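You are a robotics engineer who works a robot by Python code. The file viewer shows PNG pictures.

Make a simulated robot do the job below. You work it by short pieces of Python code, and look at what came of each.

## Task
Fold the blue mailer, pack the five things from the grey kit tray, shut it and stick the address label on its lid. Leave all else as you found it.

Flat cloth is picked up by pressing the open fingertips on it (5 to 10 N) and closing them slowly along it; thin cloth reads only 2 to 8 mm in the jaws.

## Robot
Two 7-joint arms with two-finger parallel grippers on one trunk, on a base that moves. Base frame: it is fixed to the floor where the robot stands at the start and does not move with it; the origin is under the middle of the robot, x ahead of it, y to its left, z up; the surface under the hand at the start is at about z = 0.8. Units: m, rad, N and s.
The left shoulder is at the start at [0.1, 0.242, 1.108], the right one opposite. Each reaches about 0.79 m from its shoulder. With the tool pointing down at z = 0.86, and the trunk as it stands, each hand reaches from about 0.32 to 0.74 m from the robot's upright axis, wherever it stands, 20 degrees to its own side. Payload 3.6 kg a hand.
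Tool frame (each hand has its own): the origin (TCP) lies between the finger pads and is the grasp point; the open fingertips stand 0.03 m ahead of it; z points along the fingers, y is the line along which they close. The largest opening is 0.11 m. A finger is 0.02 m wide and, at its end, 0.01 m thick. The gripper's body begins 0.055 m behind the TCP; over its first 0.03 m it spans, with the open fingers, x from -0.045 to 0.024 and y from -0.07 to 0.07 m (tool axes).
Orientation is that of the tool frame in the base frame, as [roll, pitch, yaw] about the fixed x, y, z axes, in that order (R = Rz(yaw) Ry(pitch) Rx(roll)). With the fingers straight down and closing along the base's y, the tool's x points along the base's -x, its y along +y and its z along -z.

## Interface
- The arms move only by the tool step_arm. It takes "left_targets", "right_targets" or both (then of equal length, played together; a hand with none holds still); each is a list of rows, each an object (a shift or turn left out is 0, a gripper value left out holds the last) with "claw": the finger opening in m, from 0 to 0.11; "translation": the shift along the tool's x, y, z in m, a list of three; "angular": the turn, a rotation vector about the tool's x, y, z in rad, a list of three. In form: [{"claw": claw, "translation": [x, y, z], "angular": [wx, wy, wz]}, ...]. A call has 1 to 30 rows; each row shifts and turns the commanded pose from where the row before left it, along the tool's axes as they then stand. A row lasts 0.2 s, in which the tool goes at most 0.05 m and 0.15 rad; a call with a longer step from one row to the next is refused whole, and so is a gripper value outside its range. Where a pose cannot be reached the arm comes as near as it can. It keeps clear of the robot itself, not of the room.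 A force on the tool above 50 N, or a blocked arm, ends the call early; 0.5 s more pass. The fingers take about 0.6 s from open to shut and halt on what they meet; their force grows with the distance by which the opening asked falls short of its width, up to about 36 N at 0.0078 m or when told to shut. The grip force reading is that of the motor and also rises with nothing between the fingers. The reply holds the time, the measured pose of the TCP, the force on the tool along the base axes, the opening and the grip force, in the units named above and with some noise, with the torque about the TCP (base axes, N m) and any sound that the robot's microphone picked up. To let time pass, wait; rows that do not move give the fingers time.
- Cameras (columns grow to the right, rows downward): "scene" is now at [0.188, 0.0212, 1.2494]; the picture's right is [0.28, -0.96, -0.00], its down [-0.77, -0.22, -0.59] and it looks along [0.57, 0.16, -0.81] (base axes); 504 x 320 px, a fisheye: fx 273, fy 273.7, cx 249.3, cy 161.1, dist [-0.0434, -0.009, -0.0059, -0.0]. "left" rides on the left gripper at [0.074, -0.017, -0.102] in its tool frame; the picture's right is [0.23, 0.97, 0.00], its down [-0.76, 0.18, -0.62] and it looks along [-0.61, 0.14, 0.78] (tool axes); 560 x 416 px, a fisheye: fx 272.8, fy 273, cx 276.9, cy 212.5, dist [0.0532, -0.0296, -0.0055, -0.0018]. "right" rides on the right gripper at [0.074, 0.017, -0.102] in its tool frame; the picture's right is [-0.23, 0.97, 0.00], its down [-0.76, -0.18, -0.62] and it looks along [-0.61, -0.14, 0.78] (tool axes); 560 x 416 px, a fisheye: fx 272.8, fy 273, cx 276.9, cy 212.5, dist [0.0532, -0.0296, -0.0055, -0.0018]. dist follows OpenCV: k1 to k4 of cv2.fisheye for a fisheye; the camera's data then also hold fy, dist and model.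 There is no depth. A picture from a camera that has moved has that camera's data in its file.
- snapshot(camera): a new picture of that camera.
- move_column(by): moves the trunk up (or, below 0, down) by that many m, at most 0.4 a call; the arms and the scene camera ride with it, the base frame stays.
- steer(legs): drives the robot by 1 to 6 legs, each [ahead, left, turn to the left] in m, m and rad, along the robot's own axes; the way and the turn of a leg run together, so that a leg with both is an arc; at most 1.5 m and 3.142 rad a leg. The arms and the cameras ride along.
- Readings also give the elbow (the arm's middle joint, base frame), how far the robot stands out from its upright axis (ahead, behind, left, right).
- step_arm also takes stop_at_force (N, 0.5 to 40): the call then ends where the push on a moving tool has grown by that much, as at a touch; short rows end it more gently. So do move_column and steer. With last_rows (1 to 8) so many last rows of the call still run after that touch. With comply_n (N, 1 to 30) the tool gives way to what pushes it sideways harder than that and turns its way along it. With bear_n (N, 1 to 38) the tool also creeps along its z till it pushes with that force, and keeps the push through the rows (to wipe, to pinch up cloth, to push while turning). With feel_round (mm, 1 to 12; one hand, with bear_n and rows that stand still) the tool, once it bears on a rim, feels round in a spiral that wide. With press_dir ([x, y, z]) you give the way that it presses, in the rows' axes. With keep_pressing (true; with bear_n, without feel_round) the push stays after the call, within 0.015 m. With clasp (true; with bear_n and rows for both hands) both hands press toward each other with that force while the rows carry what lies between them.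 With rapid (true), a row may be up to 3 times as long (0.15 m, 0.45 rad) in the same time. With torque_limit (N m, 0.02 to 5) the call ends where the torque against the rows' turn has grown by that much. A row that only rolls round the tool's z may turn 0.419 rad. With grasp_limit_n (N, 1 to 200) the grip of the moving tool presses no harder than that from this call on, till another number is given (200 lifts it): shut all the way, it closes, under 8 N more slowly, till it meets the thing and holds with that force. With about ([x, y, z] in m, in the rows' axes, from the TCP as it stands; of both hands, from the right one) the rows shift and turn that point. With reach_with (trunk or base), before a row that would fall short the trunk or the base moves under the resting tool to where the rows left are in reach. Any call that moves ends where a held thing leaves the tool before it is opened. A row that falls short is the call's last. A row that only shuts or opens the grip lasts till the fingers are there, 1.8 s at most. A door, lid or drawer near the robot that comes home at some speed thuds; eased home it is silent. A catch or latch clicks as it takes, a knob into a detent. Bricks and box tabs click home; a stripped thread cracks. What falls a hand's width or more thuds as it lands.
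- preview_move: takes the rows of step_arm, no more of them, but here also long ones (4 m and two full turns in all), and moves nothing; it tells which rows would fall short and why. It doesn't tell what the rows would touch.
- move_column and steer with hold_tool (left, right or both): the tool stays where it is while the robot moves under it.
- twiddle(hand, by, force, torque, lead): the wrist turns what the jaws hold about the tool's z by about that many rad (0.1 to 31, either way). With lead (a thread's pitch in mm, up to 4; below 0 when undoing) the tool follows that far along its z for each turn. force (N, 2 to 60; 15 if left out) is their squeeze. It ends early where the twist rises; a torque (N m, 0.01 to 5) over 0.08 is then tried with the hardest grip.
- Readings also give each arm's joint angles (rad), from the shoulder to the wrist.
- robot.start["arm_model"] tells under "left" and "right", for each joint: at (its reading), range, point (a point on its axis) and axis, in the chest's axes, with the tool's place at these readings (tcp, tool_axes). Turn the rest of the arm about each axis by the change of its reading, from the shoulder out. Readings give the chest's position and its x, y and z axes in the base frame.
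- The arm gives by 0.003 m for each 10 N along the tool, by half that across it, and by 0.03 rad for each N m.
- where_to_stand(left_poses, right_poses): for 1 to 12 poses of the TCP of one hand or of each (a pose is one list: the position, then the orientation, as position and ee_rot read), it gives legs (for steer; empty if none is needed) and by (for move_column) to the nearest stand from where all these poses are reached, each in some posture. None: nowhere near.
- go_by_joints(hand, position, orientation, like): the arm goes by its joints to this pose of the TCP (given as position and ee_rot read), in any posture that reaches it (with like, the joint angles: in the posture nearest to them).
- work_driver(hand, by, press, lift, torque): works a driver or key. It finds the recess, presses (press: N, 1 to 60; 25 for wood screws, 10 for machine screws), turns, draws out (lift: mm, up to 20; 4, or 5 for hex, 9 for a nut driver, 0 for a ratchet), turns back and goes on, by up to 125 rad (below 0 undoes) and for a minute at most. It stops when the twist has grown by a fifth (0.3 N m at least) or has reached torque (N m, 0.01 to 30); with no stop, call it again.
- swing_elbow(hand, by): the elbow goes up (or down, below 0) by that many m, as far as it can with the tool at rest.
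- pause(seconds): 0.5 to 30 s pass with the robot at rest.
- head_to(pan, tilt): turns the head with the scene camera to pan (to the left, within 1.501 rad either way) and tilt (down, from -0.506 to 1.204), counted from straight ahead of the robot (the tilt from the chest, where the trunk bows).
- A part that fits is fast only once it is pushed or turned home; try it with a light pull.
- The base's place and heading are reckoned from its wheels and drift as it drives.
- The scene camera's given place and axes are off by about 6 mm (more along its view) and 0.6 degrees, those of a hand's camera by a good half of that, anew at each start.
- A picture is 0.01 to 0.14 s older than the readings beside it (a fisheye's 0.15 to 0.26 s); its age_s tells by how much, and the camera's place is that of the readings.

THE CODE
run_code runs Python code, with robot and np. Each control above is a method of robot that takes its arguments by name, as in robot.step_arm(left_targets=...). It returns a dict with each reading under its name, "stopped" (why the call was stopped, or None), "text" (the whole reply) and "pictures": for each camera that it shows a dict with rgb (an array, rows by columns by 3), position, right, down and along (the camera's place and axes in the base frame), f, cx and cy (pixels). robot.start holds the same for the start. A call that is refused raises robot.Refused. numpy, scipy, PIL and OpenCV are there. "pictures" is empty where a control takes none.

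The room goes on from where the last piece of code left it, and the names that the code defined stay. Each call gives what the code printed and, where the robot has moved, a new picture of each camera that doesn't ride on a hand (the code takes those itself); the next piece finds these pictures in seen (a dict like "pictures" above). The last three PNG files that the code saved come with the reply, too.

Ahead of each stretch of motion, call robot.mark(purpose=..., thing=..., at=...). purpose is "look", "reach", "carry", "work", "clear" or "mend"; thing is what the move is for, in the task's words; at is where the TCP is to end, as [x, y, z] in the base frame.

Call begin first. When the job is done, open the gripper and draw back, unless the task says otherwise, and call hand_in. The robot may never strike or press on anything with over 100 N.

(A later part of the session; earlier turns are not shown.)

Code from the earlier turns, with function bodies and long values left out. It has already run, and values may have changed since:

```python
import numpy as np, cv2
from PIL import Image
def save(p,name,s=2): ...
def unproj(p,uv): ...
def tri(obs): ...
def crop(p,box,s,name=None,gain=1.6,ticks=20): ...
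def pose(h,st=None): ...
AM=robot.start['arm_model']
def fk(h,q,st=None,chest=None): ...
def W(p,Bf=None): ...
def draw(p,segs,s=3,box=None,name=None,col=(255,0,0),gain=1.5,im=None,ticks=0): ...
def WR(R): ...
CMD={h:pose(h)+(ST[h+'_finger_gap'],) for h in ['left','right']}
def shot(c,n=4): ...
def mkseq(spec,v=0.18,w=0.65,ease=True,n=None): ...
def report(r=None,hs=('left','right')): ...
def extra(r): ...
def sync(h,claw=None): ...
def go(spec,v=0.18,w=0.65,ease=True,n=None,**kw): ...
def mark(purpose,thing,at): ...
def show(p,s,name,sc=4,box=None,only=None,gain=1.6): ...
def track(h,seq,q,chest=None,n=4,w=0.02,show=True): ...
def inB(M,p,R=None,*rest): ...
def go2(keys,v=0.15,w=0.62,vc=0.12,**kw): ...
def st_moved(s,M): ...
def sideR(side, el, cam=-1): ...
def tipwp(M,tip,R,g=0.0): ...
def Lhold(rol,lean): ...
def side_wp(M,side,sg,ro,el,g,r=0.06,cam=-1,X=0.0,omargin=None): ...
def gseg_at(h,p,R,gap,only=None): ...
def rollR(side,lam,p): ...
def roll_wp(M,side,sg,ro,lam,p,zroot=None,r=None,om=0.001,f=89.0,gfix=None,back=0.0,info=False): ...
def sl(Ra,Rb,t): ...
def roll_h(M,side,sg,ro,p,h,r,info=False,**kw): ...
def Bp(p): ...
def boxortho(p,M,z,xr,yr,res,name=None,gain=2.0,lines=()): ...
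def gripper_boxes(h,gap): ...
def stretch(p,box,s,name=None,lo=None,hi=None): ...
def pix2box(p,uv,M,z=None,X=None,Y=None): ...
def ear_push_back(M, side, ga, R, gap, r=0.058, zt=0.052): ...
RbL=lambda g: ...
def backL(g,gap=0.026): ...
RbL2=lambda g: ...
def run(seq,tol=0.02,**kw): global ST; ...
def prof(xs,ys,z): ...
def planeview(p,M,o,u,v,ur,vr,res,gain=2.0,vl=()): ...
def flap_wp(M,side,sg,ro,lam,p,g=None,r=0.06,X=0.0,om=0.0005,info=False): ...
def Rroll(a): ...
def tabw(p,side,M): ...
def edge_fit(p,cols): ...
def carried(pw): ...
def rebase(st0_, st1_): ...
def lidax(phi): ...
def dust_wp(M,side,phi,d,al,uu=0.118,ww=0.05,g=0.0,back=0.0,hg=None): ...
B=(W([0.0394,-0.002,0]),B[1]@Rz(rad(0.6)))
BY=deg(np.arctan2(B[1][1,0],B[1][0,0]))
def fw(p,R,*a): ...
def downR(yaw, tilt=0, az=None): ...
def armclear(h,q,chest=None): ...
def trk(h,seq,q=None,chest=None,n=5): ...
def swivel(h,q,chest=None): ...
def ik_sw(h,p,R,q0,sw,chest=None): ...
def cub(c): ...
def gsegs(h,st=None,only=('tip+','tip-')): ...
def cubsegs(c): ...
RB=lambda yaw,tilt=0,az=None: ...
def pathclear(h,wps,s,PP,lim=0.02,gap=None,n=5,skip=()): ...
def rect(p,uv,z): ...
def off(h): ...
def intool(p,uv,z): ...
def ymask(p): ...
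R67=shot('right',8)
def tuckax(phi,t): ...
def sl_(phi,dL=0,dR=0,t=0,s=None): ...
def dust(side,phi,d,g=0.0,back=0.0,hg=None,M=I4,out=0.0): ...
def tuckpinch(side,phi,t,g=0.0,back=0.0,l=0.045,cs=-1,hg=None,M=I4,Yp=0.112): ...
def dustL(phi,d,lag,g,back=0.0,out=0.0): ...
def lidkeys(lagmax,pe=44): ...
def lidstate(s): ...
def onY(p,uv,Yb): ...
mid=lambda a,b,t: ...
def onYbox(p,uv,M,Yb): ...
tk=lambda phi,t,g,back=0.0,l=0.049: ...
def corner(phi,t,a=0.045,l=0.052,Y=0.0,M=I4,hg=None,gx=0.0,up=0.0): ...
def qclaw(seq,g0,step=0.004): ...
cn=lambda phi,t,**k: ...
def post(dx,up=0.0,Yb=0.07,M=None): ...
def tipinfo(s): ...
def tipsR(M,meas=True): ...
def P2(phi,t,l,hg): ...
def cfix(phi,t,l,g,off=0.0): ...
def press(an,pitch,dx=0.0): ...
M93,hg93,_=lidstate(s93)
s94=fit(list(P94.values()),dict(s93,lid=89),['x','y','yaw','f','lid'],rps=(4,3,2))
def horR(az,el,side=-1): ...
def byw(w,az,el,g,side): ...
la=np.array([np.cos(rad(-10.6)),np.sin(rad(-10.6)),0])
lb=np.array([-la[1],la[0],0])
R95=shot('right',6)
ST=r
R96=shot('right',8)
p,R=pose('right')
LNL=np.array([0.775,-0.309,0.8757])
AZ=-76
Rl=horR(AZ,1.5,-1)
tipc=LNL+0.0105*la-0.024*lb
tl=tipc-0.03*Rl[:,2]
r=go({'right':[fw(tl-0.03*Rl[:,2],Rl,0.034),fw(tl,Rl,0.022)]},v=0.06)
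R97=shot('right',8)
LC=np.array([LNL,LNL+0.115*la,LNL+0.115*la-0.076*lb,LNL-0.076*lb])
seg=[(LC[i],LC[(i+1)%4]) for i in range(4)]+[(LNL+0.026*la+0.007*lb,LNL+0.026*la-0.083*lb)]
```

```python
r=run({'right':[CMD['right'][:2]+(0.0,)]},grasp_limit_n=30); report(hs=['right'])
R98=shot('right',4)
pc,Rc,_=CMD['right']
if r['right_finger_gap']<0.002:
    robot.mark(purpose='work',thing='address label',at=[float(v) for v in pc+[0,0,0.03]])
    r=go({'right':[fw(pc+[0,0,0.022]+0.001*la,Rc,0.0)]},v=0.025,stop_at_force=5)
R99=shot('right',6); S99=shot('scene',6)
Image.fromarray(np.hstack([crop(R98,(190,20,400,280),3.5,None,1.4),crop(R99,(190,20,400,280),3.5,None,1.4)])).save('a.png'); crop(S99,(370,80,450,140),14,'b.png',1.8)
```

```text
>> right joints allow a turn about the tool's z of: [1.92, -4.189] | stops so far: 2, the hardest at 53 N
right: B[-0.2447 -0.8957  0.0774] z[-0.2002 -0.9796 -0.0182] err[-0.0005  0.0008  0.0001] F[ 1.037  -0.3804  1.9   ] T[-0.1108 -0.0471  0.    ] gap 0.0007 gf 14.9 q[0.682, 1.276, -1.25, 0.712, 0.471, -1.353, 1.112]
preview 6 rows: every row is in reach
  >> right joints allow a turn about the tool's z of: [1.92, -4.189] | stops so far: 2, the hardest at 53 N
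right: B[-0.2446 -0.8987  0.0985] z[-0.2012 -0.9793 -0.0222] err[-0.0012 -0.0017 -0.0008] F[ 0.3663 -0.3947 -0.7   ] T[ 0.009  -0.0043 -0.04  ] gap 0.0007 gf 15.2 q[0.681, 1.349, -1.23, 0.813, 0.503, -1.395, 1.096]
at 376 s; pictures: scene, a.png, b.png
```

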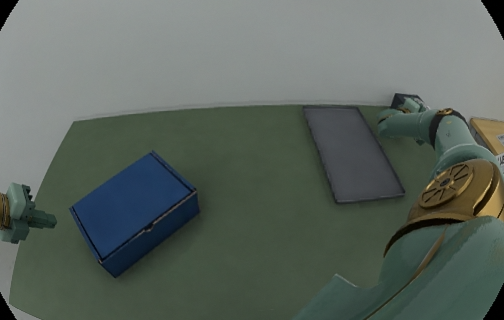

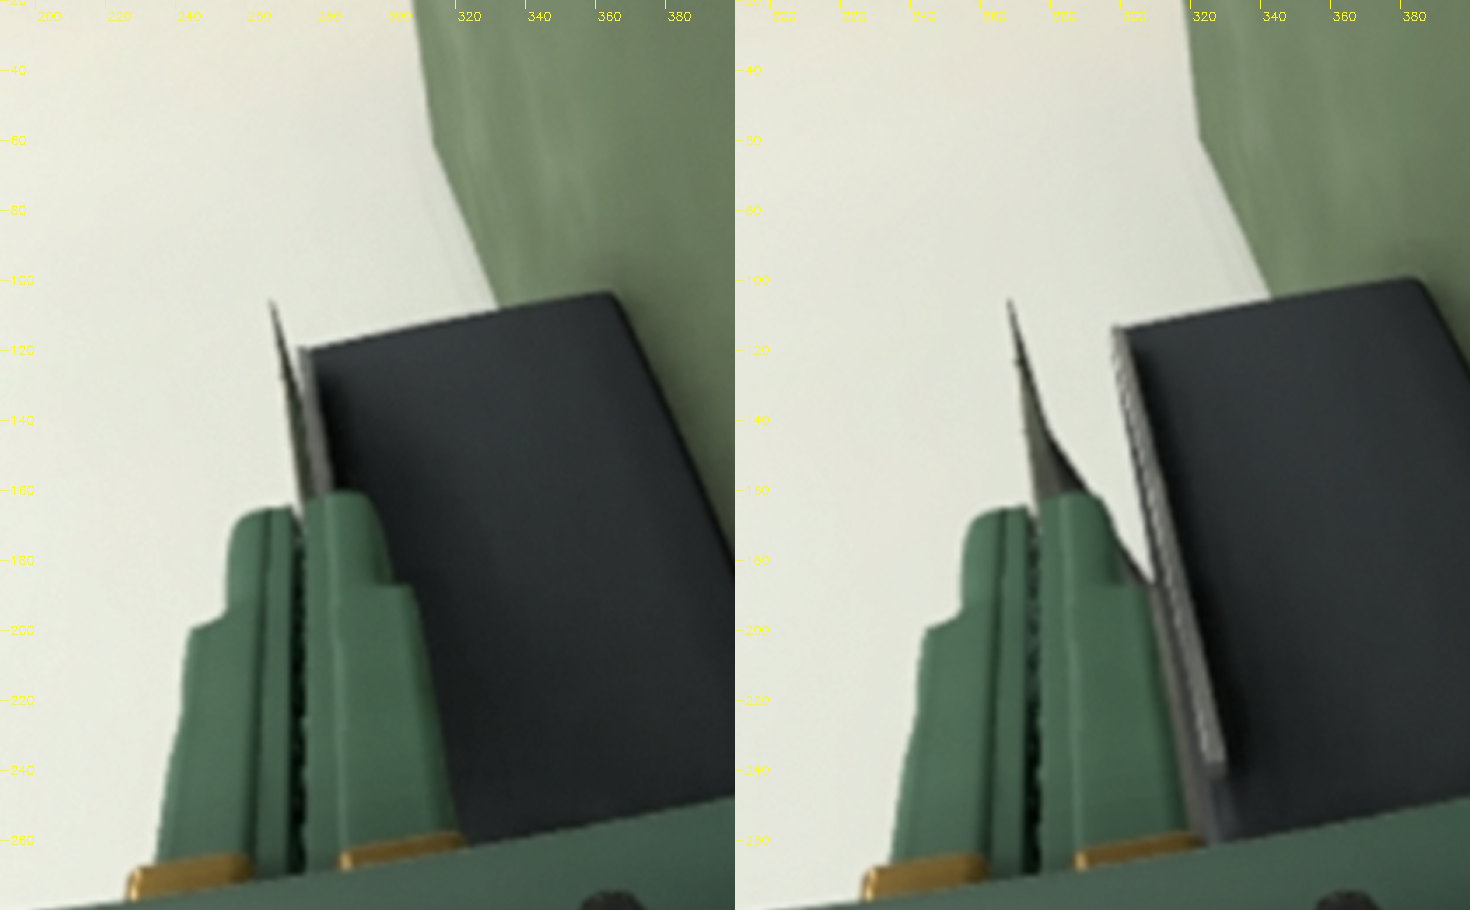

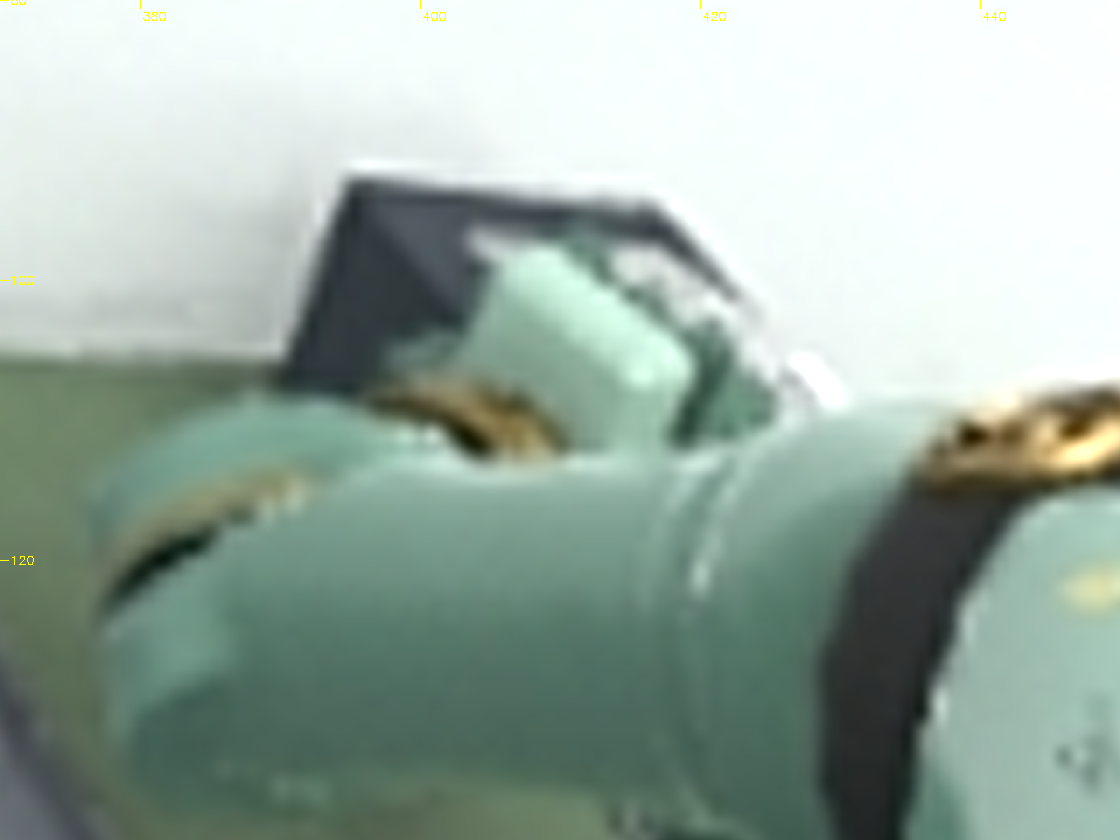

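```python
import inspect
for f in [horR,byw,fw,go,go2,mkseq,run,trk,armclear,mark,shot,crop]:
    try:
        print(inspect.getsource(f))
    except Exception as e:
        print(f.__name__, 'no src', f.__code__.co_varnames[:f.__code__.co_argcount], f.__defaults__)
report()
ps=shot('scene','s_a'); pr=shot('right','r_a')
```

```text
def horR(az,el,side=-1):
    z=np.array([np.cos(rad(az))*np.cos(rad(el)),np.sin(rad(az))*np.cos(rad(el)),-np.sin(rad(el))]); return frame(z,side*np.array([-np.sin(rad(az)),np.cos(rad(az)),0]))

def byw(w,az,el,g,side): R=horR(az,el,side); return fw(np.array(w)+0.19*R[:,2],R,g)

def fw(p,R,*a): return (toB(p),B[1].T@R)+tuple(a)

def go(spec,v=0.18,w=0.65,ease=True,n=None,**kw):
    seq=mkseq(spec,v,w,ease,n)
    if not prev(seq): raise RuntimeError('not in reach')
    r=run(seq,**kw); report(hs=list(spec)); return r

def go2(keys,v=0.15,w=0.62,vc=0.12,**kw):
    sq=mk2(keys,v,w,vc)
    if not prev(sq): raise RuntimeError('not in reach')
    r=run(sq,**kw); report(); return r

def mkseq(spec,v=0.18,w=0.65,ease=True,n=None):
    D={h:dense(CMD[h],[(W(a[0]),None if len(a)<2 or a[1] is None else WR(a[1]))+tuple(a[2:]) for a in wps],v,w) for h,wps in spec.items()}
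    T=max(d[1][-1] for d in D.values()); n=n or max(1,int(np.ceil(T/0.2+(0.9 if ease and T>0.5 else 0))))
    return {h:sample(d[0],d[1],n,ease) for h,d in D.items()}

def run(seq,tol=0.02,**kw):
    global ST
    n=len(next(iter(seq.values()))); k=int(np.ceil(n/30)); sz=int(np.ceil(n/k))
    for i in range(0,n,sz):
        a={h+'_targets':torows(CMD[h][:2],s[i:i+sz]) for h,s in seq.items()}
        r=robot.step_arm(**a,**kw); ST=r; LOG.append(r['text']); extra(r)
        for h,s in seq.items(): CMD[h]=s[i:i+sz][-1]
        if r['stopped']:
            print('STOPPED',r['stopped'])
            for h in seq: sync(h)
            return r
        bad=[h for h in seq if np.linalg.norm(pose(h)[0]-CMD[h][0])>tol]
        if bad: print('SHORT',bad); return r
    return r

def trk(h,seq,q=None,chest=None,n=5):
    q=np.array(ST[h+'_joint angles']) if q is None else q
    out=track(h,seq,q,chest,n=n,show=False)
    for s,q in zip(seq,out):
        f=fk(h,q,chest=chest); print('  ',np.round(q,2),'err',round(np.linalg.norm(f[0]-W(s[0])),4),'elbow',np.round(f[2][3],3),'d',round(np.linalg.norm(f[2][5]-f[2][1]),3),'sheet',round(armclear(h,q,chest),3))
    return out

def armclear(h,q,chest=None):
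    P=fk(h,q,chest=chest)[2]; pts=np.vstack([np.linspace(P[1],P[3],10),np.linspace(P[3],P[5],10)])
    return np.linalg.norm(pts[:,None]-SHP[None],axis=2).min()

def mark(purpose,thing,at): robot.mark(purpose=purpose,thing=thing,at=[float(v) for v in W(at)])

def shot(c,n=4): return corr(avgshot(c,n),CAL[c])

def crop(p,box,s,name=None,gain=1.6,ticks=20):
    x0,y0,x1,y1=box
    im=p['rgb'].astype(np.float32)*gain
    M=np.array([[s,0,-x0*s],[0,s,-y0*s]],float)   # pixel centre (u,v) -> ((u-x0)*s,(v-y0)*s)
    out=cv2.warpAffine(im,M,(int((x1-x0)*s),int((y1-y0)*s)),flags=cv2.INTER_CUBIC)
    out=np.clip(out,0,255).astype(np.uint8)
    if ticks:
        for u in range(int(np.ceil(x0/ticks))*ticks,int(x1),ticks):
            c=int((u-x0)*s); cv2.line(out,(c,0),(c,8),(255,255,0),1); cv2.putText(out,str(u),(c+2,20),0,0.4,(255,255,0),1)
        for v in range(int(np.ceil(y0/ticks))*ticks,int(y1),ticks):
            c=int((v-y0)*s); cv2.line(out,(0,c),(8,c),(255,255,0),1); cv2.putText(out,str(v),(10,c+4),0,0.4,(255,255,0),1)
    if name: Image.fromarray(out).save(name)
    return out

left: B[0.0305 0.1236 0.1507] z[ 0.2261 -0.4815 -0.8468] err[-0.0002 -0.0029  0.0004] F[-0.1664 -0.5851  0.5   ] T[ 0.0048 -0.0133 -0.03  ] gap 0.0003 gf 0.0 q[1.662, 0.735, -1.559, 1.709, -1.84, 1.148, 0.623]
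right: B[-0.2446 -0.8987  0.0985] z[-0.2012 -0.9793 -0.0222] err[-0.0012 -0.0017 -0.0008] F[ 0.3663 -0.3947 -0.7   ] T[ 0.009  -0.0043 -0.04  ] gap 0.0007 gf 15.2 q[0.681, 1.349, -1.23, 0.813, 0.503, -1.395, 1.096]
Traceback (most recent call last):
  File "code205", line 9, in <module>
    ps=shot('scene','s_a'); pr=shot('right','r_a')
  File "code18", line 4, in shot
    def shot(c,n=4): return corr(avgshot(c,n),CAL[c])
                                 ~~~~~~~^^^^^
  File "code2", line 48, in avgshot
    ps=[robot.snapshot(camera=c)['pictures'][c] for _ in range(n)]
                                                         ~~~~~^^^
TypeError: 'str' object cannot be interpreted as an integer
at 376 s; pictures: none, as the robot has not moved
```

```python
ps=shot('scene'); pr=shot('right'); pl=shot('left')
save(ps,'s_a.png',2); save(pr,'r_a.png',2); save(pl,'l_a.png',1.5)
```

```text
Traceback (most recent call last):
  File "code206", line 3, in <module>
    save(ps,'s_a.png',2); save(pr,'r_a.png',2); save(pl,'l_a.png',1.5)
                                                ~~~~^^^^^^^^^^^^^^^^^^
  File "code1", line 8, in save
    im=Image.fromarray(p['rgb']); im=im.resize((im.width*s,im.height*s),Image.LANCZOS); im.save(name)
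                                     ~~~~~~~~~^^^^^^^^^^^^^^^^^^^^^^^^^^^^^^^^^^^^^^^^
TypeError: 'float' object cannot be interpreted as an integer
at 376 s; pictures: s_a.png, r_a.png
```

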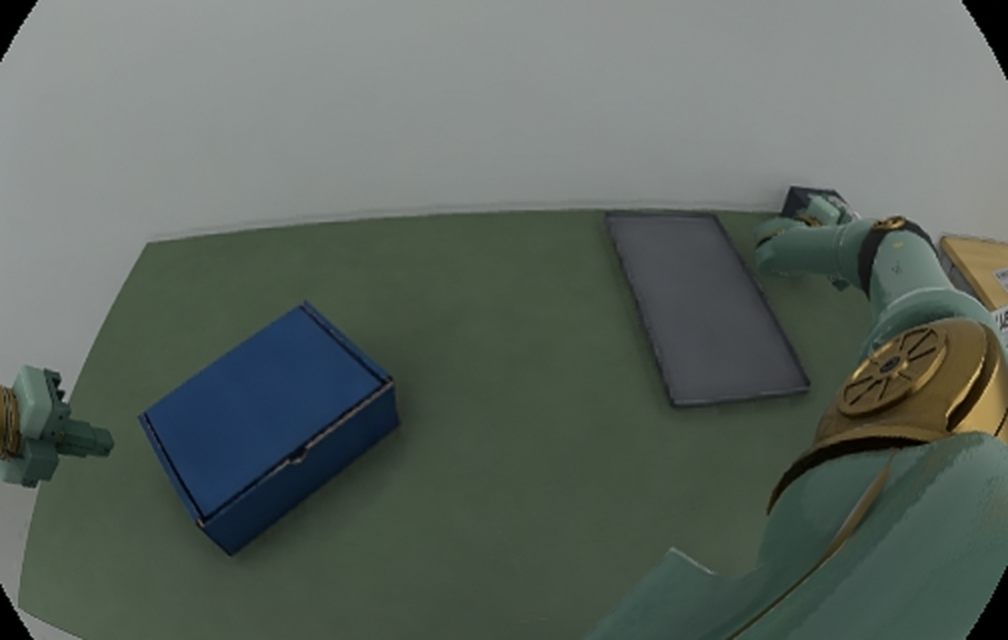

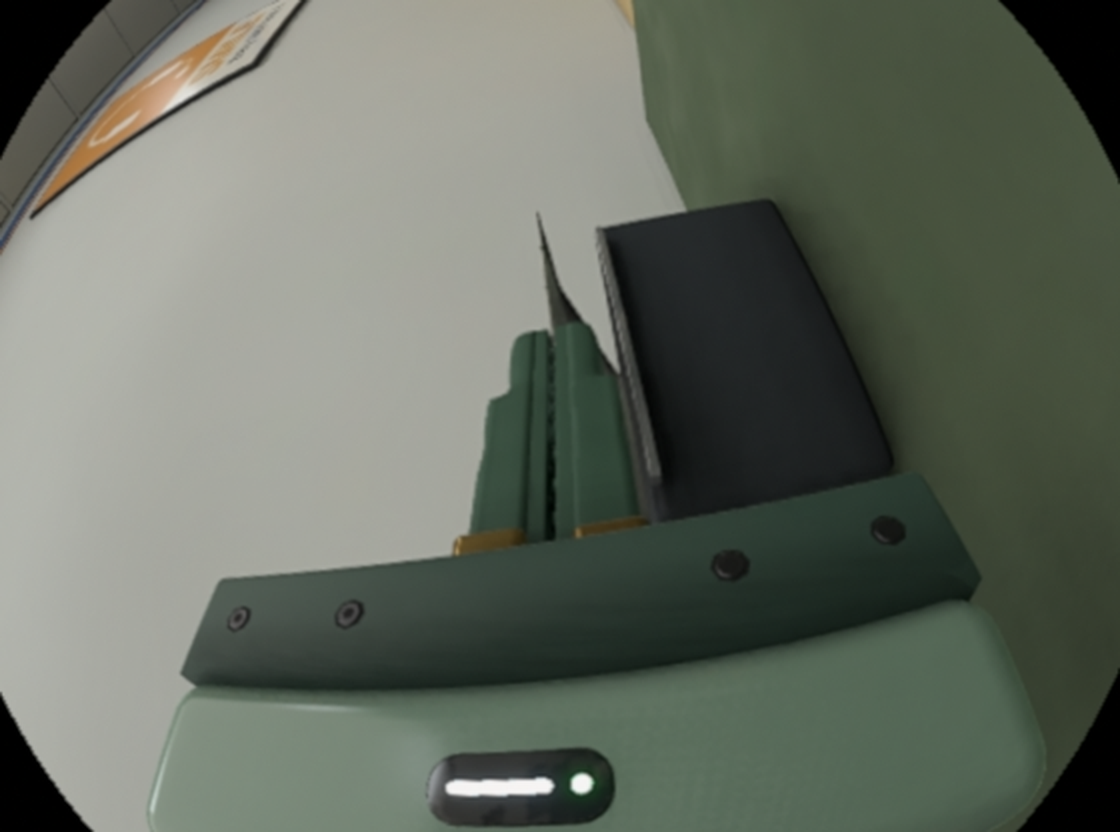

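```python
crop(ps,(370,80,450,150),12,'s_c.png',gain=1.8,ticks=10)
crop(pr,(240,90,360,270),6,'r_c.png',gain=1.8,ticks=10)
print(la,lb,pose('right'))
```

```text
[ 0.9829 -0.184   0.    ] [0.184  0.9829 0.    ] (array([ 0.7743, -0.3076,  0.8977]), array([[-0.9714, -0.0053,  0.2372],
       [-0.2373,  0.0216, -0.9712],
       [-0.    , -0.9998, -0.0222]]))
at 376 s; pictures: s_c.png, r_c.png
```

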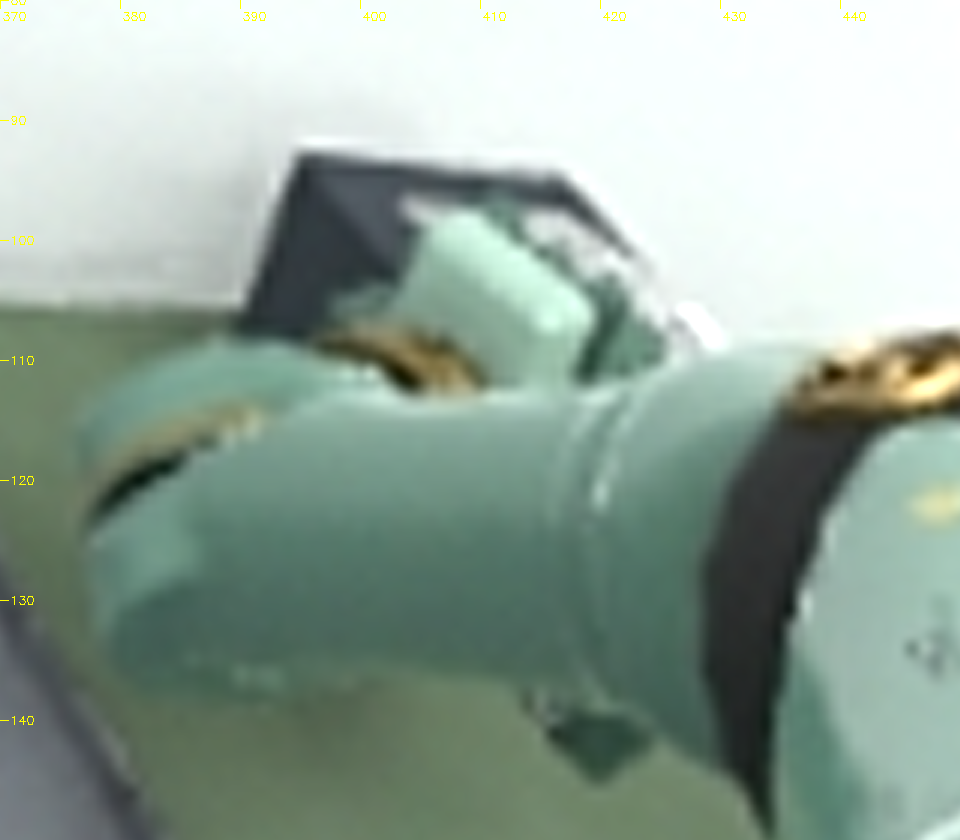

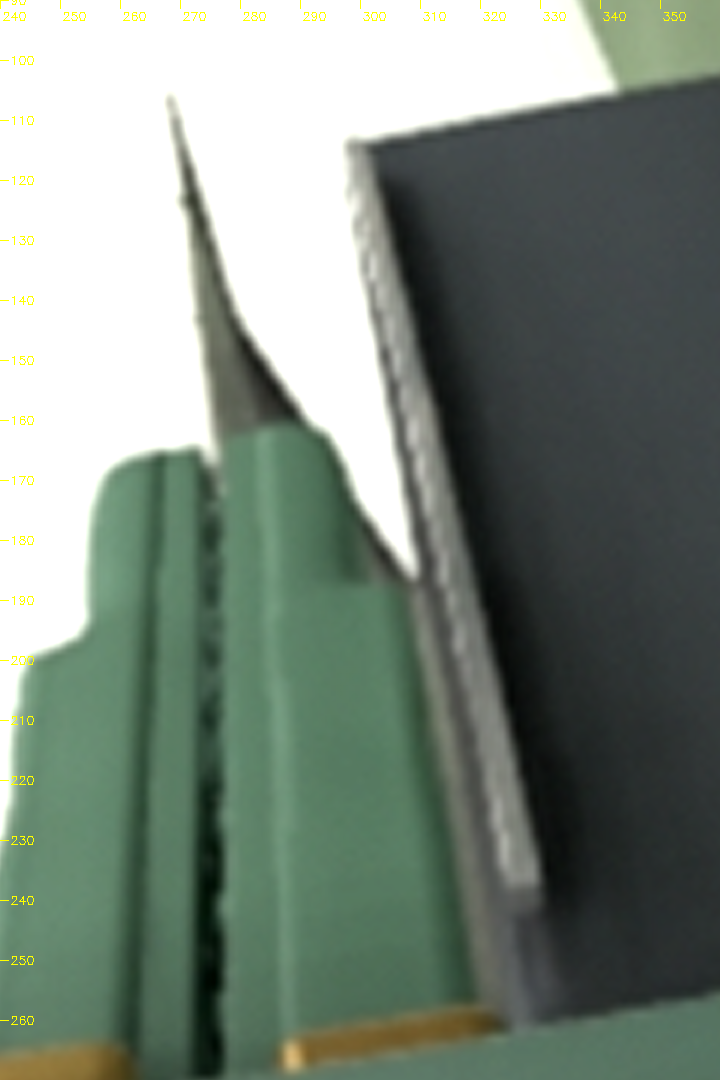

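```python
p0,R0=CMD['right'][:2]; g=CMD['right'][2]; print(p0,g)
wps=[fw(p0+np.array([0,0,0.03])+0.012*la,R0,g),fw(p0+np.array([0,0,0.06])+0.022*la,R0,g)]
o=trk('right',wps)
# label edge in right camera: intersect rays with the plane of the right long edge
tip=pose('right')[0]+0.03*pose('right')[1][:,2]
print('tip',tip)
for uv in [(268,106),(272,118),(279,143),(290,161),(300,177),(309,186)]:
    d=unproj(pr,np.array(uv,float)); d=np.array(d).ravel(); c=np.array(pr['position'])
    t=((tip-0.053*lb-c)@lb)/(d@lb); X=c+t*d
    print(uv,np.round(X,4),'along',round((X-tip)@la,4),'dz',round(X[2]-tip[2],4))
```

```text
[ 0.7746 -0.3056  0.8985] 0.0
   [ 0.74  1.39 -1.2   0.84  0.5  -1.38  1.01] err 0.0 elbow [ 0.505 -0.043  1.082] d 0.572 sheet 0.133
   [ 0.79  1.43 -1.18  0.86  0.49 -1.38  0.93] err 0.0 elbow [ 0.504 -0.047  1.094] d 0.57 sheet 0.132
tip [ 0.7814 -0.3367  0.897 ]
(268, 106) [ 0.7667 -0.3879  0.8962] along -0.005 dz -0.0009
(272, 118) [ 0.778  -0.39    0.8959] along 0.0065 dz -0.0011
(279, 143) [ 0.8047 -0.395   0.8961] along 0.0336 dz -0.0009
(290, 161) [ 0.8294 -0.3996  0.8914] along 0.0588 dz -0.0057
(300, 177) [ 0.8556 -0.4045  0.886 ] along 0.0854 dz -0.011
(309, 186) [ 0.8738 -0.4079  0.8792] along 0.1039 dz -0.0178
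at 376 s; pictures: none, as the robot has not moved
```

```python
pT=p0+np.array([0,0,0.045])+0.012*la
robot.mark(purpose='carry',thing='address label',at=[float(v) for v in pT])
r=go({'right':[fw(pT,R0,0.0)]},v=0.04,stop_at_force=4)
pr=shot('right'); ps=shot('scene')
crop(ps,(370,70,450,150),11,'s_c.png',gain=1.6,ticks=10)
crop(pr,(220,80,420,290),5,'r_c.png',gain=1.6,ticks=10)
```

```text
preview 7 rows: every row is in reach
  >> right joints allow a turn about the tool's z of: [2.094, -4.014] | stops so far: 2, the hardest at 53 N
right: B[-0.2327 -0.9028  0.1427] z[-0.2012 -0.9793 -0.0222] err[ 0.001   0.0013 -0.0016] F[-0.0808 -0.4043 -0.2   ] T[-0.009   0.0043  0.    ] gap 0.0007 gf 15.3 q[0.731, 1.433, -1.182, 0.899, 0.517, -1.421, 1.002]
at 379 s; pictures: scene, s_c.png, r_c.png
```

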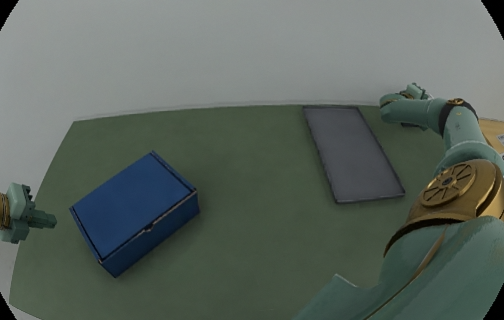

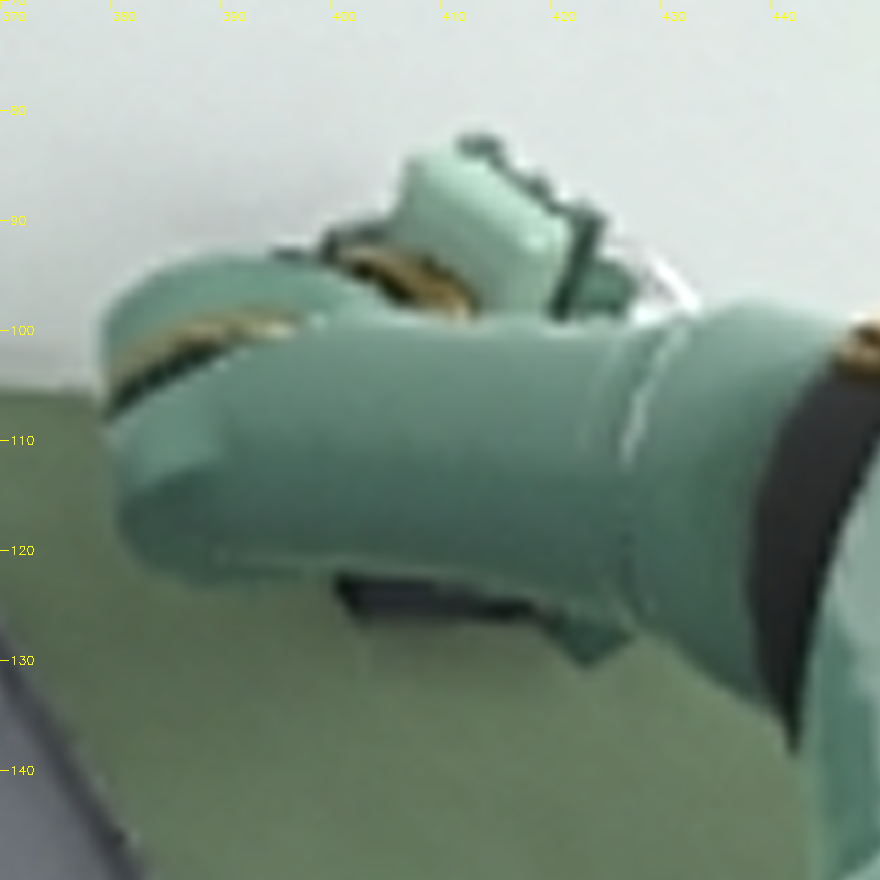

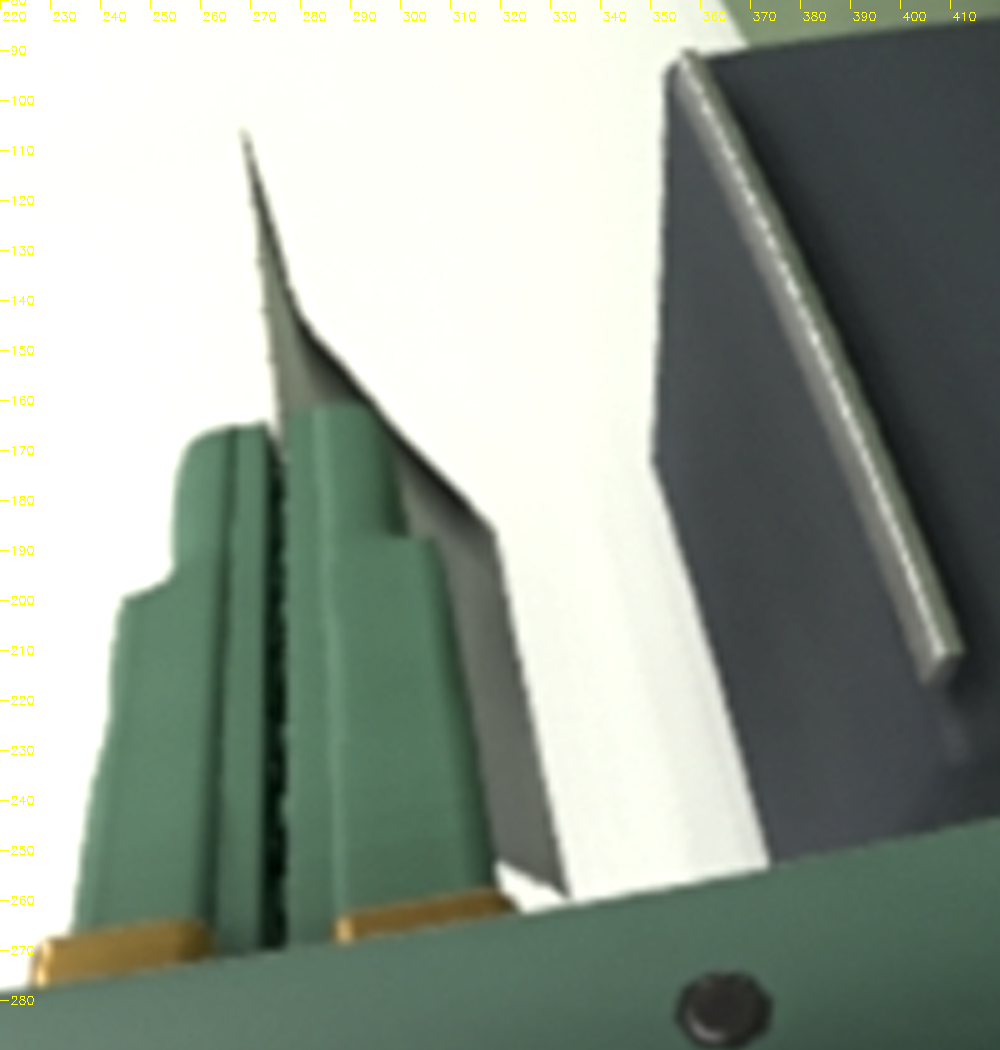

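```python
pp,Rp=pose('right'); tip=pp+0.03*Rp[:,2]; c=np.array(pr['position'])
LBL={}
for nm,uv,o_ in [('nr',(268,106),-0.053),('kink',(279,143),-0.053),('fr',(319,186),-0.053),('fl',(333,259),0.024)]:
    d=np.array(unproj(pr,np.array(uv,float))).ravel()
    t=((tip+o_*lb-c)@lb)/(d@lb); X=c+t*d; LBL[nm]=Rp.T@(X-pp)
    print(uv,np.round(X,4),'along',round((X-tip)@la,4),'dz',round(X[2]-tip[2],4),'tool',np.round(LBL[nm],4))
# solve far edge so that it is 0.077 wide, level and along lb
d1=np.array(unproj(pr,np.array((319,186.)))).ravel(); d2=np.array(unproj(pr,np.array((333,259.)))).ravel()
from scipy.optimize import least_squares
f=lambda t:(c+t[1]*d2-(c+t[0]*d1))-0.077*lb
s_=least_squares(f,[0.2,0.2]); print(s_.x,s_.fun)
for X in (c+s_.x[0]*d1,c+s_.x[1]*d2): print('along',round((X-tip)@la,4),'across',round((X-tip)@lb,4),'dz',round(X[2]-tip[2],4))
print(M93, s94)
```

```text
(268, 106) [ 0.7773 -0.3861  0.9404] along -0.007 dz -0.0008 tool [ 0.0282 -0.0002  0.0754]
(279, 143) [ 0.8146 -0.3931  0.9403] along 0.031 dz -0.001 tool [-0.0064 -0.0004  0.0911]
(319, 186) [ 0.8859 -0.4065  0.9139] along 0.1035 dz -0.0274 tool [-0.0725  0.0253  0.1215]
(333, 259) [ 0.8924 -0.3293  0.916 ] along 0.0957 dz -0.0253 tool [-0.0971  0.0249  0.0481]
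[0.277  0.2454] [ 0.0001 -0.0001  0.0017]
along 0.1104 across -0.0573 dz -0.0278
along 0.1105 across 0.0197 dz -0.0261
[[ 0.9916 -0.1293  0.      0.0243]
 [ 0.1293  0.9916  0.     -0.0543]
 [ 0.      0.      1.      0.    ]
 [ 0.      0.      0.      1.    ]] {'f': 87.61774758216453, 'b': 90.37306953020358, 'lid': 89.0, 'tuck': 90, 'efL': 90, 'efR': 90, 'ebL': 90, 'ebR': 90, 'sL': 90, 'sR': 90, 'rL': 180, 'rR': 180, 'dL': 88.7, 'dR': 88.7, 'x': 0.025138493055282214, 'y': -0.05458104240626017, 'z': 0.0025, 'yaw': 7.257758466538454, 'pit': 0, 'rol': 0}
at 379 s; pictures: none, as the robot has not moved
```

```python
pp,Rp=pose('right'); tip=pp+0.03*Rp[:,2]
LC=np.array([Rp.T@(tip+a*la+b*lb+np.array([0,0,z])-pp) for a,b,z in [(-0.006,0.02,0),(-0.006,-0.057,0),(0.033,-0.057,0),(0.110,-0.057,-0.027),(0.110,0.02,-0.027),(0.033,0.02,0)]])
print(np.round(LC,4))
def wallc(p,R): 
    P=LC@R.T+p; return (0.953-(P@la)).min()
print('wall now',wallc(pp,Rp))
print([ (j['range']) for j in robot.start['arm_model']['right']['joints']] if 'joints' in robot.start['arm_model']['right'] else robot.start['arm_model']['right'].keys())
show(ps,s94,'s_m.png',sc=6,box=(50,135,215,290),gain=1.8)
print(gripper_boxes('right',0.0))
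print({k:v for k,v in ST.items() if k not in('text','pictures')})
```

```text
[[-0.0028  0.0005  0.0093]
 [ 0.0289 -0.0011  0.0795]
 [-0.0066 -0.0015  0.0955]
 [-0.0768  0.0248  0.1278]
 [-0.1085  0.0264  0.0577]
 [-0.0383  0.0001  0.0254]]
wall now 0.0009449868838375952
dict_keys(['at', 'range', 'point', 'axis', 'slides', 'tcp', 'tool_axes'])
{'tip+': ((-0.01, 0.01), (0.0, 0.011), (0.0, 0.03)), 'fing+': ((-0.01, 0.01), (0.0, 0.017), (-0.055, 0.0)), 'root+': ((-0.013, 0.013), (0.0, 0.017), (-0.072, -0.05)), 'tip-': ((-0.01, 0.01), (-0.011, -0.0), (0.0, 0.03)), 'fing-': ((-0.01, 0.01), (-0.017, -0.0), (-0.055, 0.0)), 'root-': ((-0.013, 0.013), (-0.017, -0.0), (-0.072, -0.05)), 'body': ((-0.023, 0.023), (-0.056, 0.056), (-0.115, -0.055)), 'bump': ((-0.045, -0.023), (-0.019, 0.019), (-0.115, -0.059)), 'cam': ((0.062, 0.1), (0.0, 0.034), (-0.135, -0.095)), 'arm': ((0.03, 0.07), (0.002, 0.022), (-0.145, -0.11)), 'wrist': ((-0.04, 0.04), (-0.04, 0.04), (-0.23, -0.115))}
{'stopped': None, 'time_s': 378.6, 'left_position': [0.5855, 0.7341, 0.9498], 'left_ee_rot': [2.619, -0.214, 0.528], 'left_wrist_force': [0.1, -0.9, -0.2], 'left_torque': [0.02, -0.02, 0.01], 'left_finger_gap': 0.0003, 'left_grasp_force': 0.0, 'left_joint angles': [1.662, 0.735, -1.559, 1.709, -1.84, 1.148, 0.623], 'left_elbow': [0.24, 0.9118, 1.1216], 'right_position': [0.7868, -0.3062, 0.9419], 'right_ee_rot': [-1.593, 0.0, -2.902], 'right_wrist_force': [0.1, -0.4, -0.2], 'right_torque': [-0.01, 0.0, 0.0], 'right_finger_gap': 0.0007, 'right_grasp_force': 15.3, 'right_joint angles': [0.731, 1.433, -1.182, 0.899, 0.517, -1.421, 1.002], 'right_elbow': [0.5018, -0.0477, 1.0949], "right joints allow a turn about the tool's z of": [2.094, -4.014], 'trunk travel left (down, up)': [-0.262, 0.501], 'robot x, y, heading':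 [0.135, 0.3817, 0.473], 'stands out': [0.637, 0.301, 0.494, 0.937], 'chest position': [0.1954, 0.4096, 1.1495], 'chest axes': [[0.8764, 0.4455, -0.1831], [-0.4531, 0.8915, 0.0001], [0.1633, 0.0828, 0.9831]], 'head pan, tilt': [-0.721, 0.801], 'stops so far': '2, the hardest at 53 N'}
at 379 s; pictures: s_m.png
```

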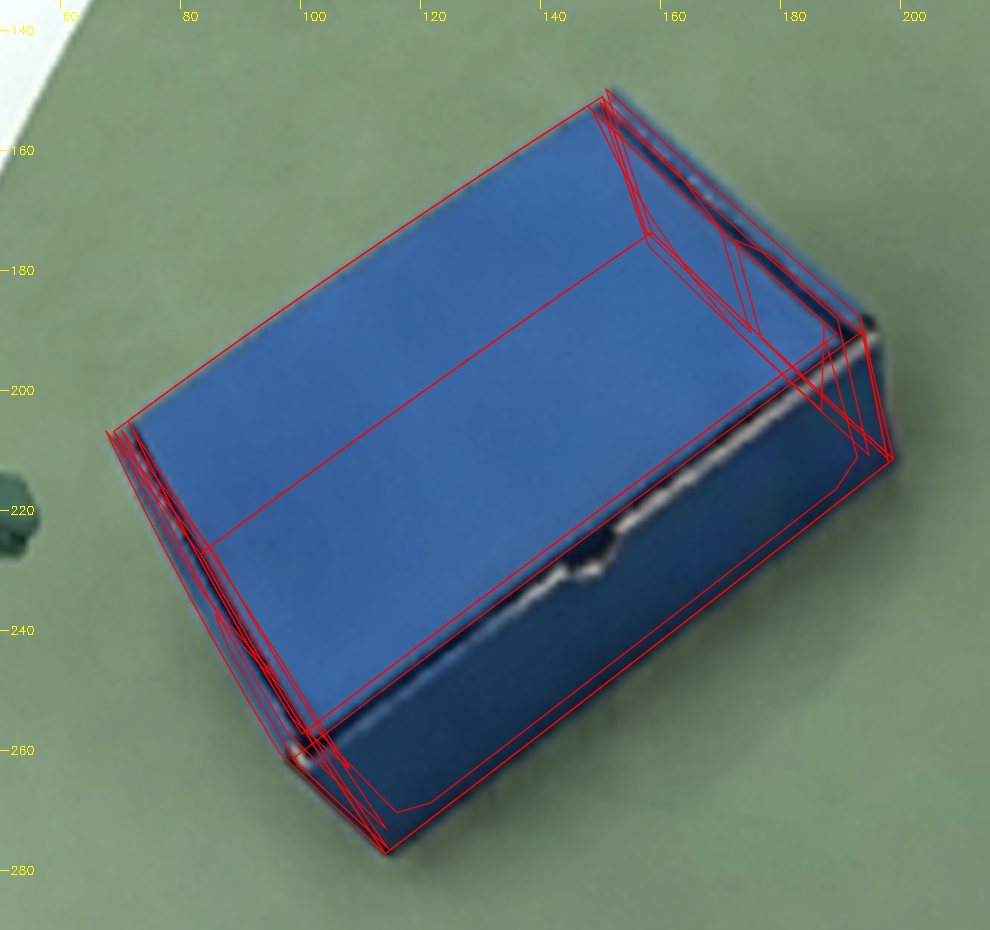

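```python
print(np.round(AM['right']['range'],2)); print(np.round(AM['left']['range'],2))
from scipy.interpolate import CubicSpline
AZF=BY+7.4+24.6
Mw=np.eye(4); Mw[:3,:3]=B[1]@M93[:3,:3]; Mw[:3,3]=W(M93[:3,3])
def bw(p): return Mw[:3,:3]@np.array(p,float)+Mw[:3,3]
print('final',bw([-0.056,-0.06,0.107]),AZF)
def carry(keys,n=24):
    K=np.array(keys,float); t=np.linspace(0,1,len(K)); cs=CubicSpline(t,K,bc_type='natural')
    out=[]
    for u in np.linspace(0,1,n+1)[1:]:
        k=cs(u); R=horR(k[3],k[4],-1); out.append((k[:3]+0.19*R[:,2],R))
    return out
def evalp(path,q=None,chest=None,pr_=True):
    q=np.array(ST['right_joint angles']) if q is None else q
    o=track('right',[fw(p,R,0) for p,R in path],q,chest,n=2,show=False); res=[]
    for (p,R),q in zip(path,o):
        f=fk('right',q,chest=chest); res.append((armclear('right',q,chest),wallc(p,R),np.linalg.norm(f[0]-p)))
        if pr_: print(np.round(p,3),np.round(q,2),'elb',np.round(f[2][3],3),'sheet %.3f wall %.3f err %.4f'%res[-1])
    return np.array(res)
w0=CMD['right'][0]-0.19*CMD['right'][1][:,2]; print(w0)
RF=horR(AZF,1.5,-1); wF=bw([-0.056,-0.06,0.135])-0.19*RF[:,2]; print(wF)
keys=[(*w0,-76,1.5),(0.70,-0.02,0.97,-68,1.5),(0.645,0.10,0.97,-42,1.5),(0.615,0.20,0.96,-5,1.5),(0.575,0.28,0.95,30,1.5),(*wF,AZF,1.5)]
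pa=carry(keys,20); e=evalp(pa)
```

```text
[[-1.15  2.97]
 [-0.4   2.57]
 [-2.57  2.57]
 [ 0.03  2.51]
 [-2.86  2.86]
 [-2.86  2.86]
 [-3.    3.  ]]
[[-1.15  2.97]
 [-0.4   2.57]
 [-2.57  2.57]
 [ 0.03  2.51]
 [-2.86  2.86]
 [-2.86  2.86]
 [-3.    3.  ]]
final [0.6414 0.4899 0.9062] 57.339225626319
[ 0.7405 -0.1235  0.9485]
[0.5389 0.33   0.9392]
[ 0.781 -0.282  0.95 ] [ 0.71  1.51 -1.19  1.09  0.58 -1.54  1.07] elb [ 0.491 -0.058  1.111] sheet 0.119 wall 0.009 err 0.0000
[ 0.776 -0.256  0.956] [ 0.7   1.56 -1.19  1.25  0.63 -1.66  1.14] elb [ 0.485 -0.064  1.126] sheet 0.115 wall 0.017 err 0.0000
[ 0.773 -0.228  0.961] [ 0.7   1.6  -1.19  1.4   0.67 -1.76  1.2 ] elb [ 0.479 -0.068  1.137] sheet 0.115 wall 0.022 err 0.0000
[ 0.771 -0.196  0.965] [ 0.71  1.63 -1.19  1.53  0.68 -1.85  1.25] elb [ 0.475 -0.071  1.145] sheet 0.116 wall 0.026 err 0.0000
[ 0.772 -0.16   0.967] [ 0.71  1.65 -1.19  1.66  0.67 -1.92  1.29] elb [ 0.473 -0.072  1.15 ] sheet 0.116 wall 0.027 err 0.0000
[ 0.774 -0.12   0.967] [ 0.71  1.65 -1.19  1.78  0.63 -1.97  1.31] elb [ 0.473 -0.072  1.151] sheet 0.117 wall 0.027 err 0.0000
[ 0.779 -0.075  0.967] [ 0.71  1.64 -1.18  1.88  0.56 -1.99  1.3 ] elb [ 0.475 -0.071  1.146] sheet 0.116 wall 0.026 err 0.0000
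[ 0.786 -0.027  0.965] [ 0.72  1.6  -1.17  1.96  0.47 -1.98  1.25] elb [ 0.48  -0.068  1.138] sheet 0.116 wall 0.027 err 0.0000
[0.795 0.023 0.963] [ 0.72  1.56 -1.16  2.02  0.35 -1.93  1.17] elb [ 0.486 -0.063  1.126] sheet 0.117 wall 0.029 err 0.0000
[0.802 0.076 0.96 ] [ 0.74  1.5  -1.16  2.06  0.21 -1.84  1.08] elb [ 0.493 -0.057  1.111] sheet 0.121 wall 0.037 err 0.0000
[0.806 0.129 0.958] [ 0.77  1.44 -1.18  2.09  0.08 -1.73  0.97] elb [ 0.501 -0.049  1.097] sheet 0.128 wall 0.052 err 0.0000
[0.804 0.183 0.955] [ 0.8   1.38 -1.2   2.11 -0.04 -1.61  0.88] elb [ 0.51  -0.04   1.083] sheet 0.138 wall 0.077 err 0.0000
[0.796 0.237 0.952] [ 0.83  1.32 -1.23  2.13 -0.15 -1.5   0.8 ] elb [ 0.518 -0.03   1.07 ] sheet 0.149 wall 0.111 err 0.0000
[0.781 0.287 0.95 ] [ 0.86  1.27 -1.26  2.15 -0.24 -1.4   0.72] elb [ 0.526 -0.018  1.058] sheet 0.161 wall 0.153 err 0.0000
[0.762 0.334 0.948] [ 0.88  1.21 -1.3   2.17 -0.32 -1.29  0.66] elb [ 0.533 -0.006  1.047] sheet 0.173 wall 0.183 err 0.0000
[0.739 0.375 0.945] [ 0.91  1.16 -1.34  2.18 -0.39 -1.2   0.61] elb [0.54  0.006 1.037] sheet 0.185 wall 0.216 err 0.0000
[0.716 0.41  0.942] [ 0.93  1.11 -1.38  2.19 -0.45 -1.11  0.57] elb [0.546 0.018 1.029] sheet 0.197 wall 0.250 err 0.0000
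[0.692 0.44  0.94 ] [ 0.95  1.07 -1.42  2.19 -0.51 -1.03  0.53] elb [0.552 0.029 1.023] sheet 0.208 wall 0.285 err 0.0000
[0.667 0.467 0.937] [ 0.97  1.02 -1.45  2.2  -0.56 -0.94  0.5 ] elb [0.556 0.04  1.017] sheet 0.218 wall 0.320 err 0.0000
[0.641 0.49  0.934] [ 0.99  0.98 -1.49  2.2  -0.62 -0.87  0.48] elb [0.561 0.051 1.012] sheet 0.229 wall 0.356 err 0.0000
at 379 s; pictures: none, as the robot has not moved
```

```python
keys=[(*w0,-76,1.5),(0.695,-0.015,0.985,-69,1.5),(0.635,0.115,0.99,-44,1.5),(0.605,0.215,0.97,-6,1.5),(0.572,0.285,0.955,30,1.5),(*wF,AZF,1.5)]
pa=carry(keys,20); e=evalp(pa)
for yw,tl,az in [(90,0,0),(90,15,-90),(0,0,0),(0,15,-90),(-90,0,0)]:
    print(yw,tl)
    RL=RB(yw,tl,az)
    o=trk('left',[inB(M93,[-0.01,0.05,0.16],RL,0.03),inB(M93,[-0.01,0.045,0.115],RL,0.03),inB(M93,[-0.01,-0.045,0.115],RL,0.03)],n=8)
```

```text
[ 0.779 -0.282  0.954] [ 0.71  1.52 -1.19  1.11  0.6  -1.56  1.08] elb [ 0.49  -0.06   1.115] sheet 0.118 wall 0.011 err 0.0000
[ 0.773 -0.255  0.964] [ 0.71  1.59 -1.19  1.29  0.66 -1.69  1.14] elb [ 0.481 -0.067  1.133] sheet 0.115 wall 0.021 err 0.0000
[ 0.767 -0.225  0.973] [ 0.71  1.64 -1.19  1.45  0.71 -1.8   1.21] elb [ 0.475 -0.071  1.147] sheet 0.116 wall 0.029 err 0.0000
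[ 0.763 -0.192  0.98 ] [ 0.72  1.68 -1.19  1.59  0.73 -1.9   1.26] elb [ 0.469 -0.074  1.157] sheet 0.118 wall 0.036 err 0.0000
[ 0.761 -0.155  0.985] [ 0.73  1.7  -1.19  1.74  0.74 -1.99  1.3 ] elb [ 0.466 -0.075  1.162] sheet 0.119 wall 0.040 err 0.0000
[ 0.762 -0.112  0.987] [ 0.74  1.7  -1.18  1.87  0.72 -2.06  1.33] elb [ 0.466 -0.075  1.163] sheet 0.120 wall 0.042 err 0.0000
[ 0.765 -0.066  0.987] [ 0.74  1.68 -1.17  1.97  0.67 -2.11  1.32] elb [ 0.47  -0.073  1.157] sheet 0.118 wall 0.043 err 0.0000
[ 0.772 -0.017  0.985] [ 0.74  1.63 -1.15  2.05  0.58 -2.11  1.28] elb [ 0.476 -0.07   1.146] sheet 0.117 wall 0.043 err 0.0000
[0.78  0.034 0.981] [ 0.75  1.57 -1.15  2.11  0.46 -2.06  1.19] elb [ 0.485 -0.064  1.13 ] sheet 0.117 wall 0.045 err 0.0000
[0.789 0.087 0.976] [ 0.76  1.5  -1.15  2.14  0.31 -1.97  1.08] elb [ 0.494 -0.057  1.113] sheet 0.122 wall 0.051 err 0.0000
[0.794 0.141 0.97 ] [ 0.79  1.43 -1.17  2.15  0.16 -1.84  0.97] elb [ 0.504 -0.047  1.095] sheet 0.131 wall 0.065 err 0.0000
[0.794 0.195 0.965] [ 0.82  1.37 -1.2   2.16  0.03 -1.71  0.87] elb [ 0.513 -0.037  1.08 ] sheet 0.143 wall 0.088 err 0.0000
[0.787 0.247 0.961] [ 0.85  1.3  -1.24  2.17 -0.09 -1.57  0.78] elb [ 0.522 -0.025  1.067] sheet 0.155 wall 0.120 err 0.0000
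[0.775 0.296 0.957] [ 0.89  1.25 -1.28  2.18 -0.19 -1.45  0.71] elb [ 0.53  -0.014  1.056] sheet 0.166 wall 0.160 err 0.0000
[0.757 0.341 0.953] [ 0.92  1.2  -1.32  2.19 -0.28 -1.33  0.65] elb [ 0.537 -0.002  1.046] sheet 0.178 wall 0.189 err 0.0000
[0.736 0.38  0.95 ] [ 0.94  1.15 -1.36  2.2  -0.36 -1.22  0.6 ] elb [0.544 0.009 1.038] sheet 0.190 wall 0.220 err 0.0000
[0.714 0.414 0.946] [ 0.96  1.1  -1.4   2.2  -0.43 -1.13  0.56] elb [0.549 0.02  1.032] sheet 0.201 wall 0.253 err 0.0000
[0.691 0.442 0.942] [ 0.98  1.06 -1.44  2.2  -0.49 -1.04  0.53] elb [0.554 0.031 1.025] sheet 0.211 wall 0.286 err 0.0000
[0.667 0.468 0.938] [ 1.    1.02 -1.47  2.2  -0.55 -0.96  0.51] elb [0.559 0.041 1.02 ] sheet 0.221 wall 0.321 err 0.0000
[0.641 0.49  0.934] [ 1.01  0.99 -1.51  2.2  -0.62 -0.88  0.5 ] elb [0.563 0.051 1.014] sheet 0.231 wall 0.356 err 0.0000
90 0
   [ 1.79  0.08 -1.62  1.27 -2.11  1.87  2.26] err 0.0 elbow [0.383 0.773 1.157] d 0.518 sheet 0.773
   [ 1.71  0.06 -1.64  1.24 -2.15  1.79  2.29] err 0.0 elbow [0.386 0.767 1.129] d 0.523 sheet 0.767
   [ 1.7  -0.3  -1.65  0.74 -2.13  1.8   2.15] err 0.0 elbow [0.415 0.658 1.127] d 0.58 sheet 0.711
90 15
   [ 1.7   0.24 -1.51  1.43 -2.04  1.63  2.36] err 0.0 elbow [0.358 0.816 1.132] d 0.491 sheet 0.806
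   [ 1.62  0.22 -1.53  1.4  -2.08  1.56  2.38] err 0.0 elbow [0.359 0.81  1.106] d 0.496 sheet 0.8
   [ 1.63 -0.08 -1.53  1.05 -2.07  1.55  2.34] err 0.0 elbow [0.401 0.723 1.108] d 0.548 sheet 0.741
0 0
   [ 1.91  0.07 -1.79  1.27 -1.88  1.7   0.75] err 0.0 elbow [0.383 0.768 1.187] d 0.518 sheet 0.774
   [ 1.82  0.04 -1.82  1.24 -1.91  1.63  0.78] err 0.0 elbow [0.388 0.763 1.159] d 0.523 sheet 0.767
   [ 1.77 -0.31 -1.82  0.74 -1.88  1.69  0.62] err 0.0 elbow [0.415 0.656 1.144] d 0.58 sheet 0.711
0 15
   [ 1.81  0.24 -1.66  1.43 -1.86  1.48  0.84] err 0.0 elbow [0.358 0.815 1.161] d 0.491 sheet 0.806
   [ 1.73  0.22 -1.69  1.4  -1.9   1.41  0.87] err 0.0 elbow [0.362 0.81  1.135] d 0.496 sheet 0.8
   [ 1.71 -0.09 -1.68  1.05 -1.87  1.43  0.81] err 0.0 elbow [0.403 0.723 1.13 ] d 0.549 sheet 0.741
-90 0
   [ 1.96  0.06 -1.87  1.27 -1.78  1.63 -0.81] err 0.0 elbow [0.383 0.764 1.2  ] d 0.518 sheet 0.773
   [ 1.87  0.03 -1.89  1.24 -1.81  1.56 -0.77] err 0.0 elbow [0.389 0.759 1.172] d 0.523 sheet 0.767
   [ 1.8  -0.32 -1.9   0.74 -1.78  1.65 -0.94] err 0.0 elbow [0.416 0.653 1.151] d 0.58 sheet 0.711
at 379 s; pictures: none, as the robot has not moved
```

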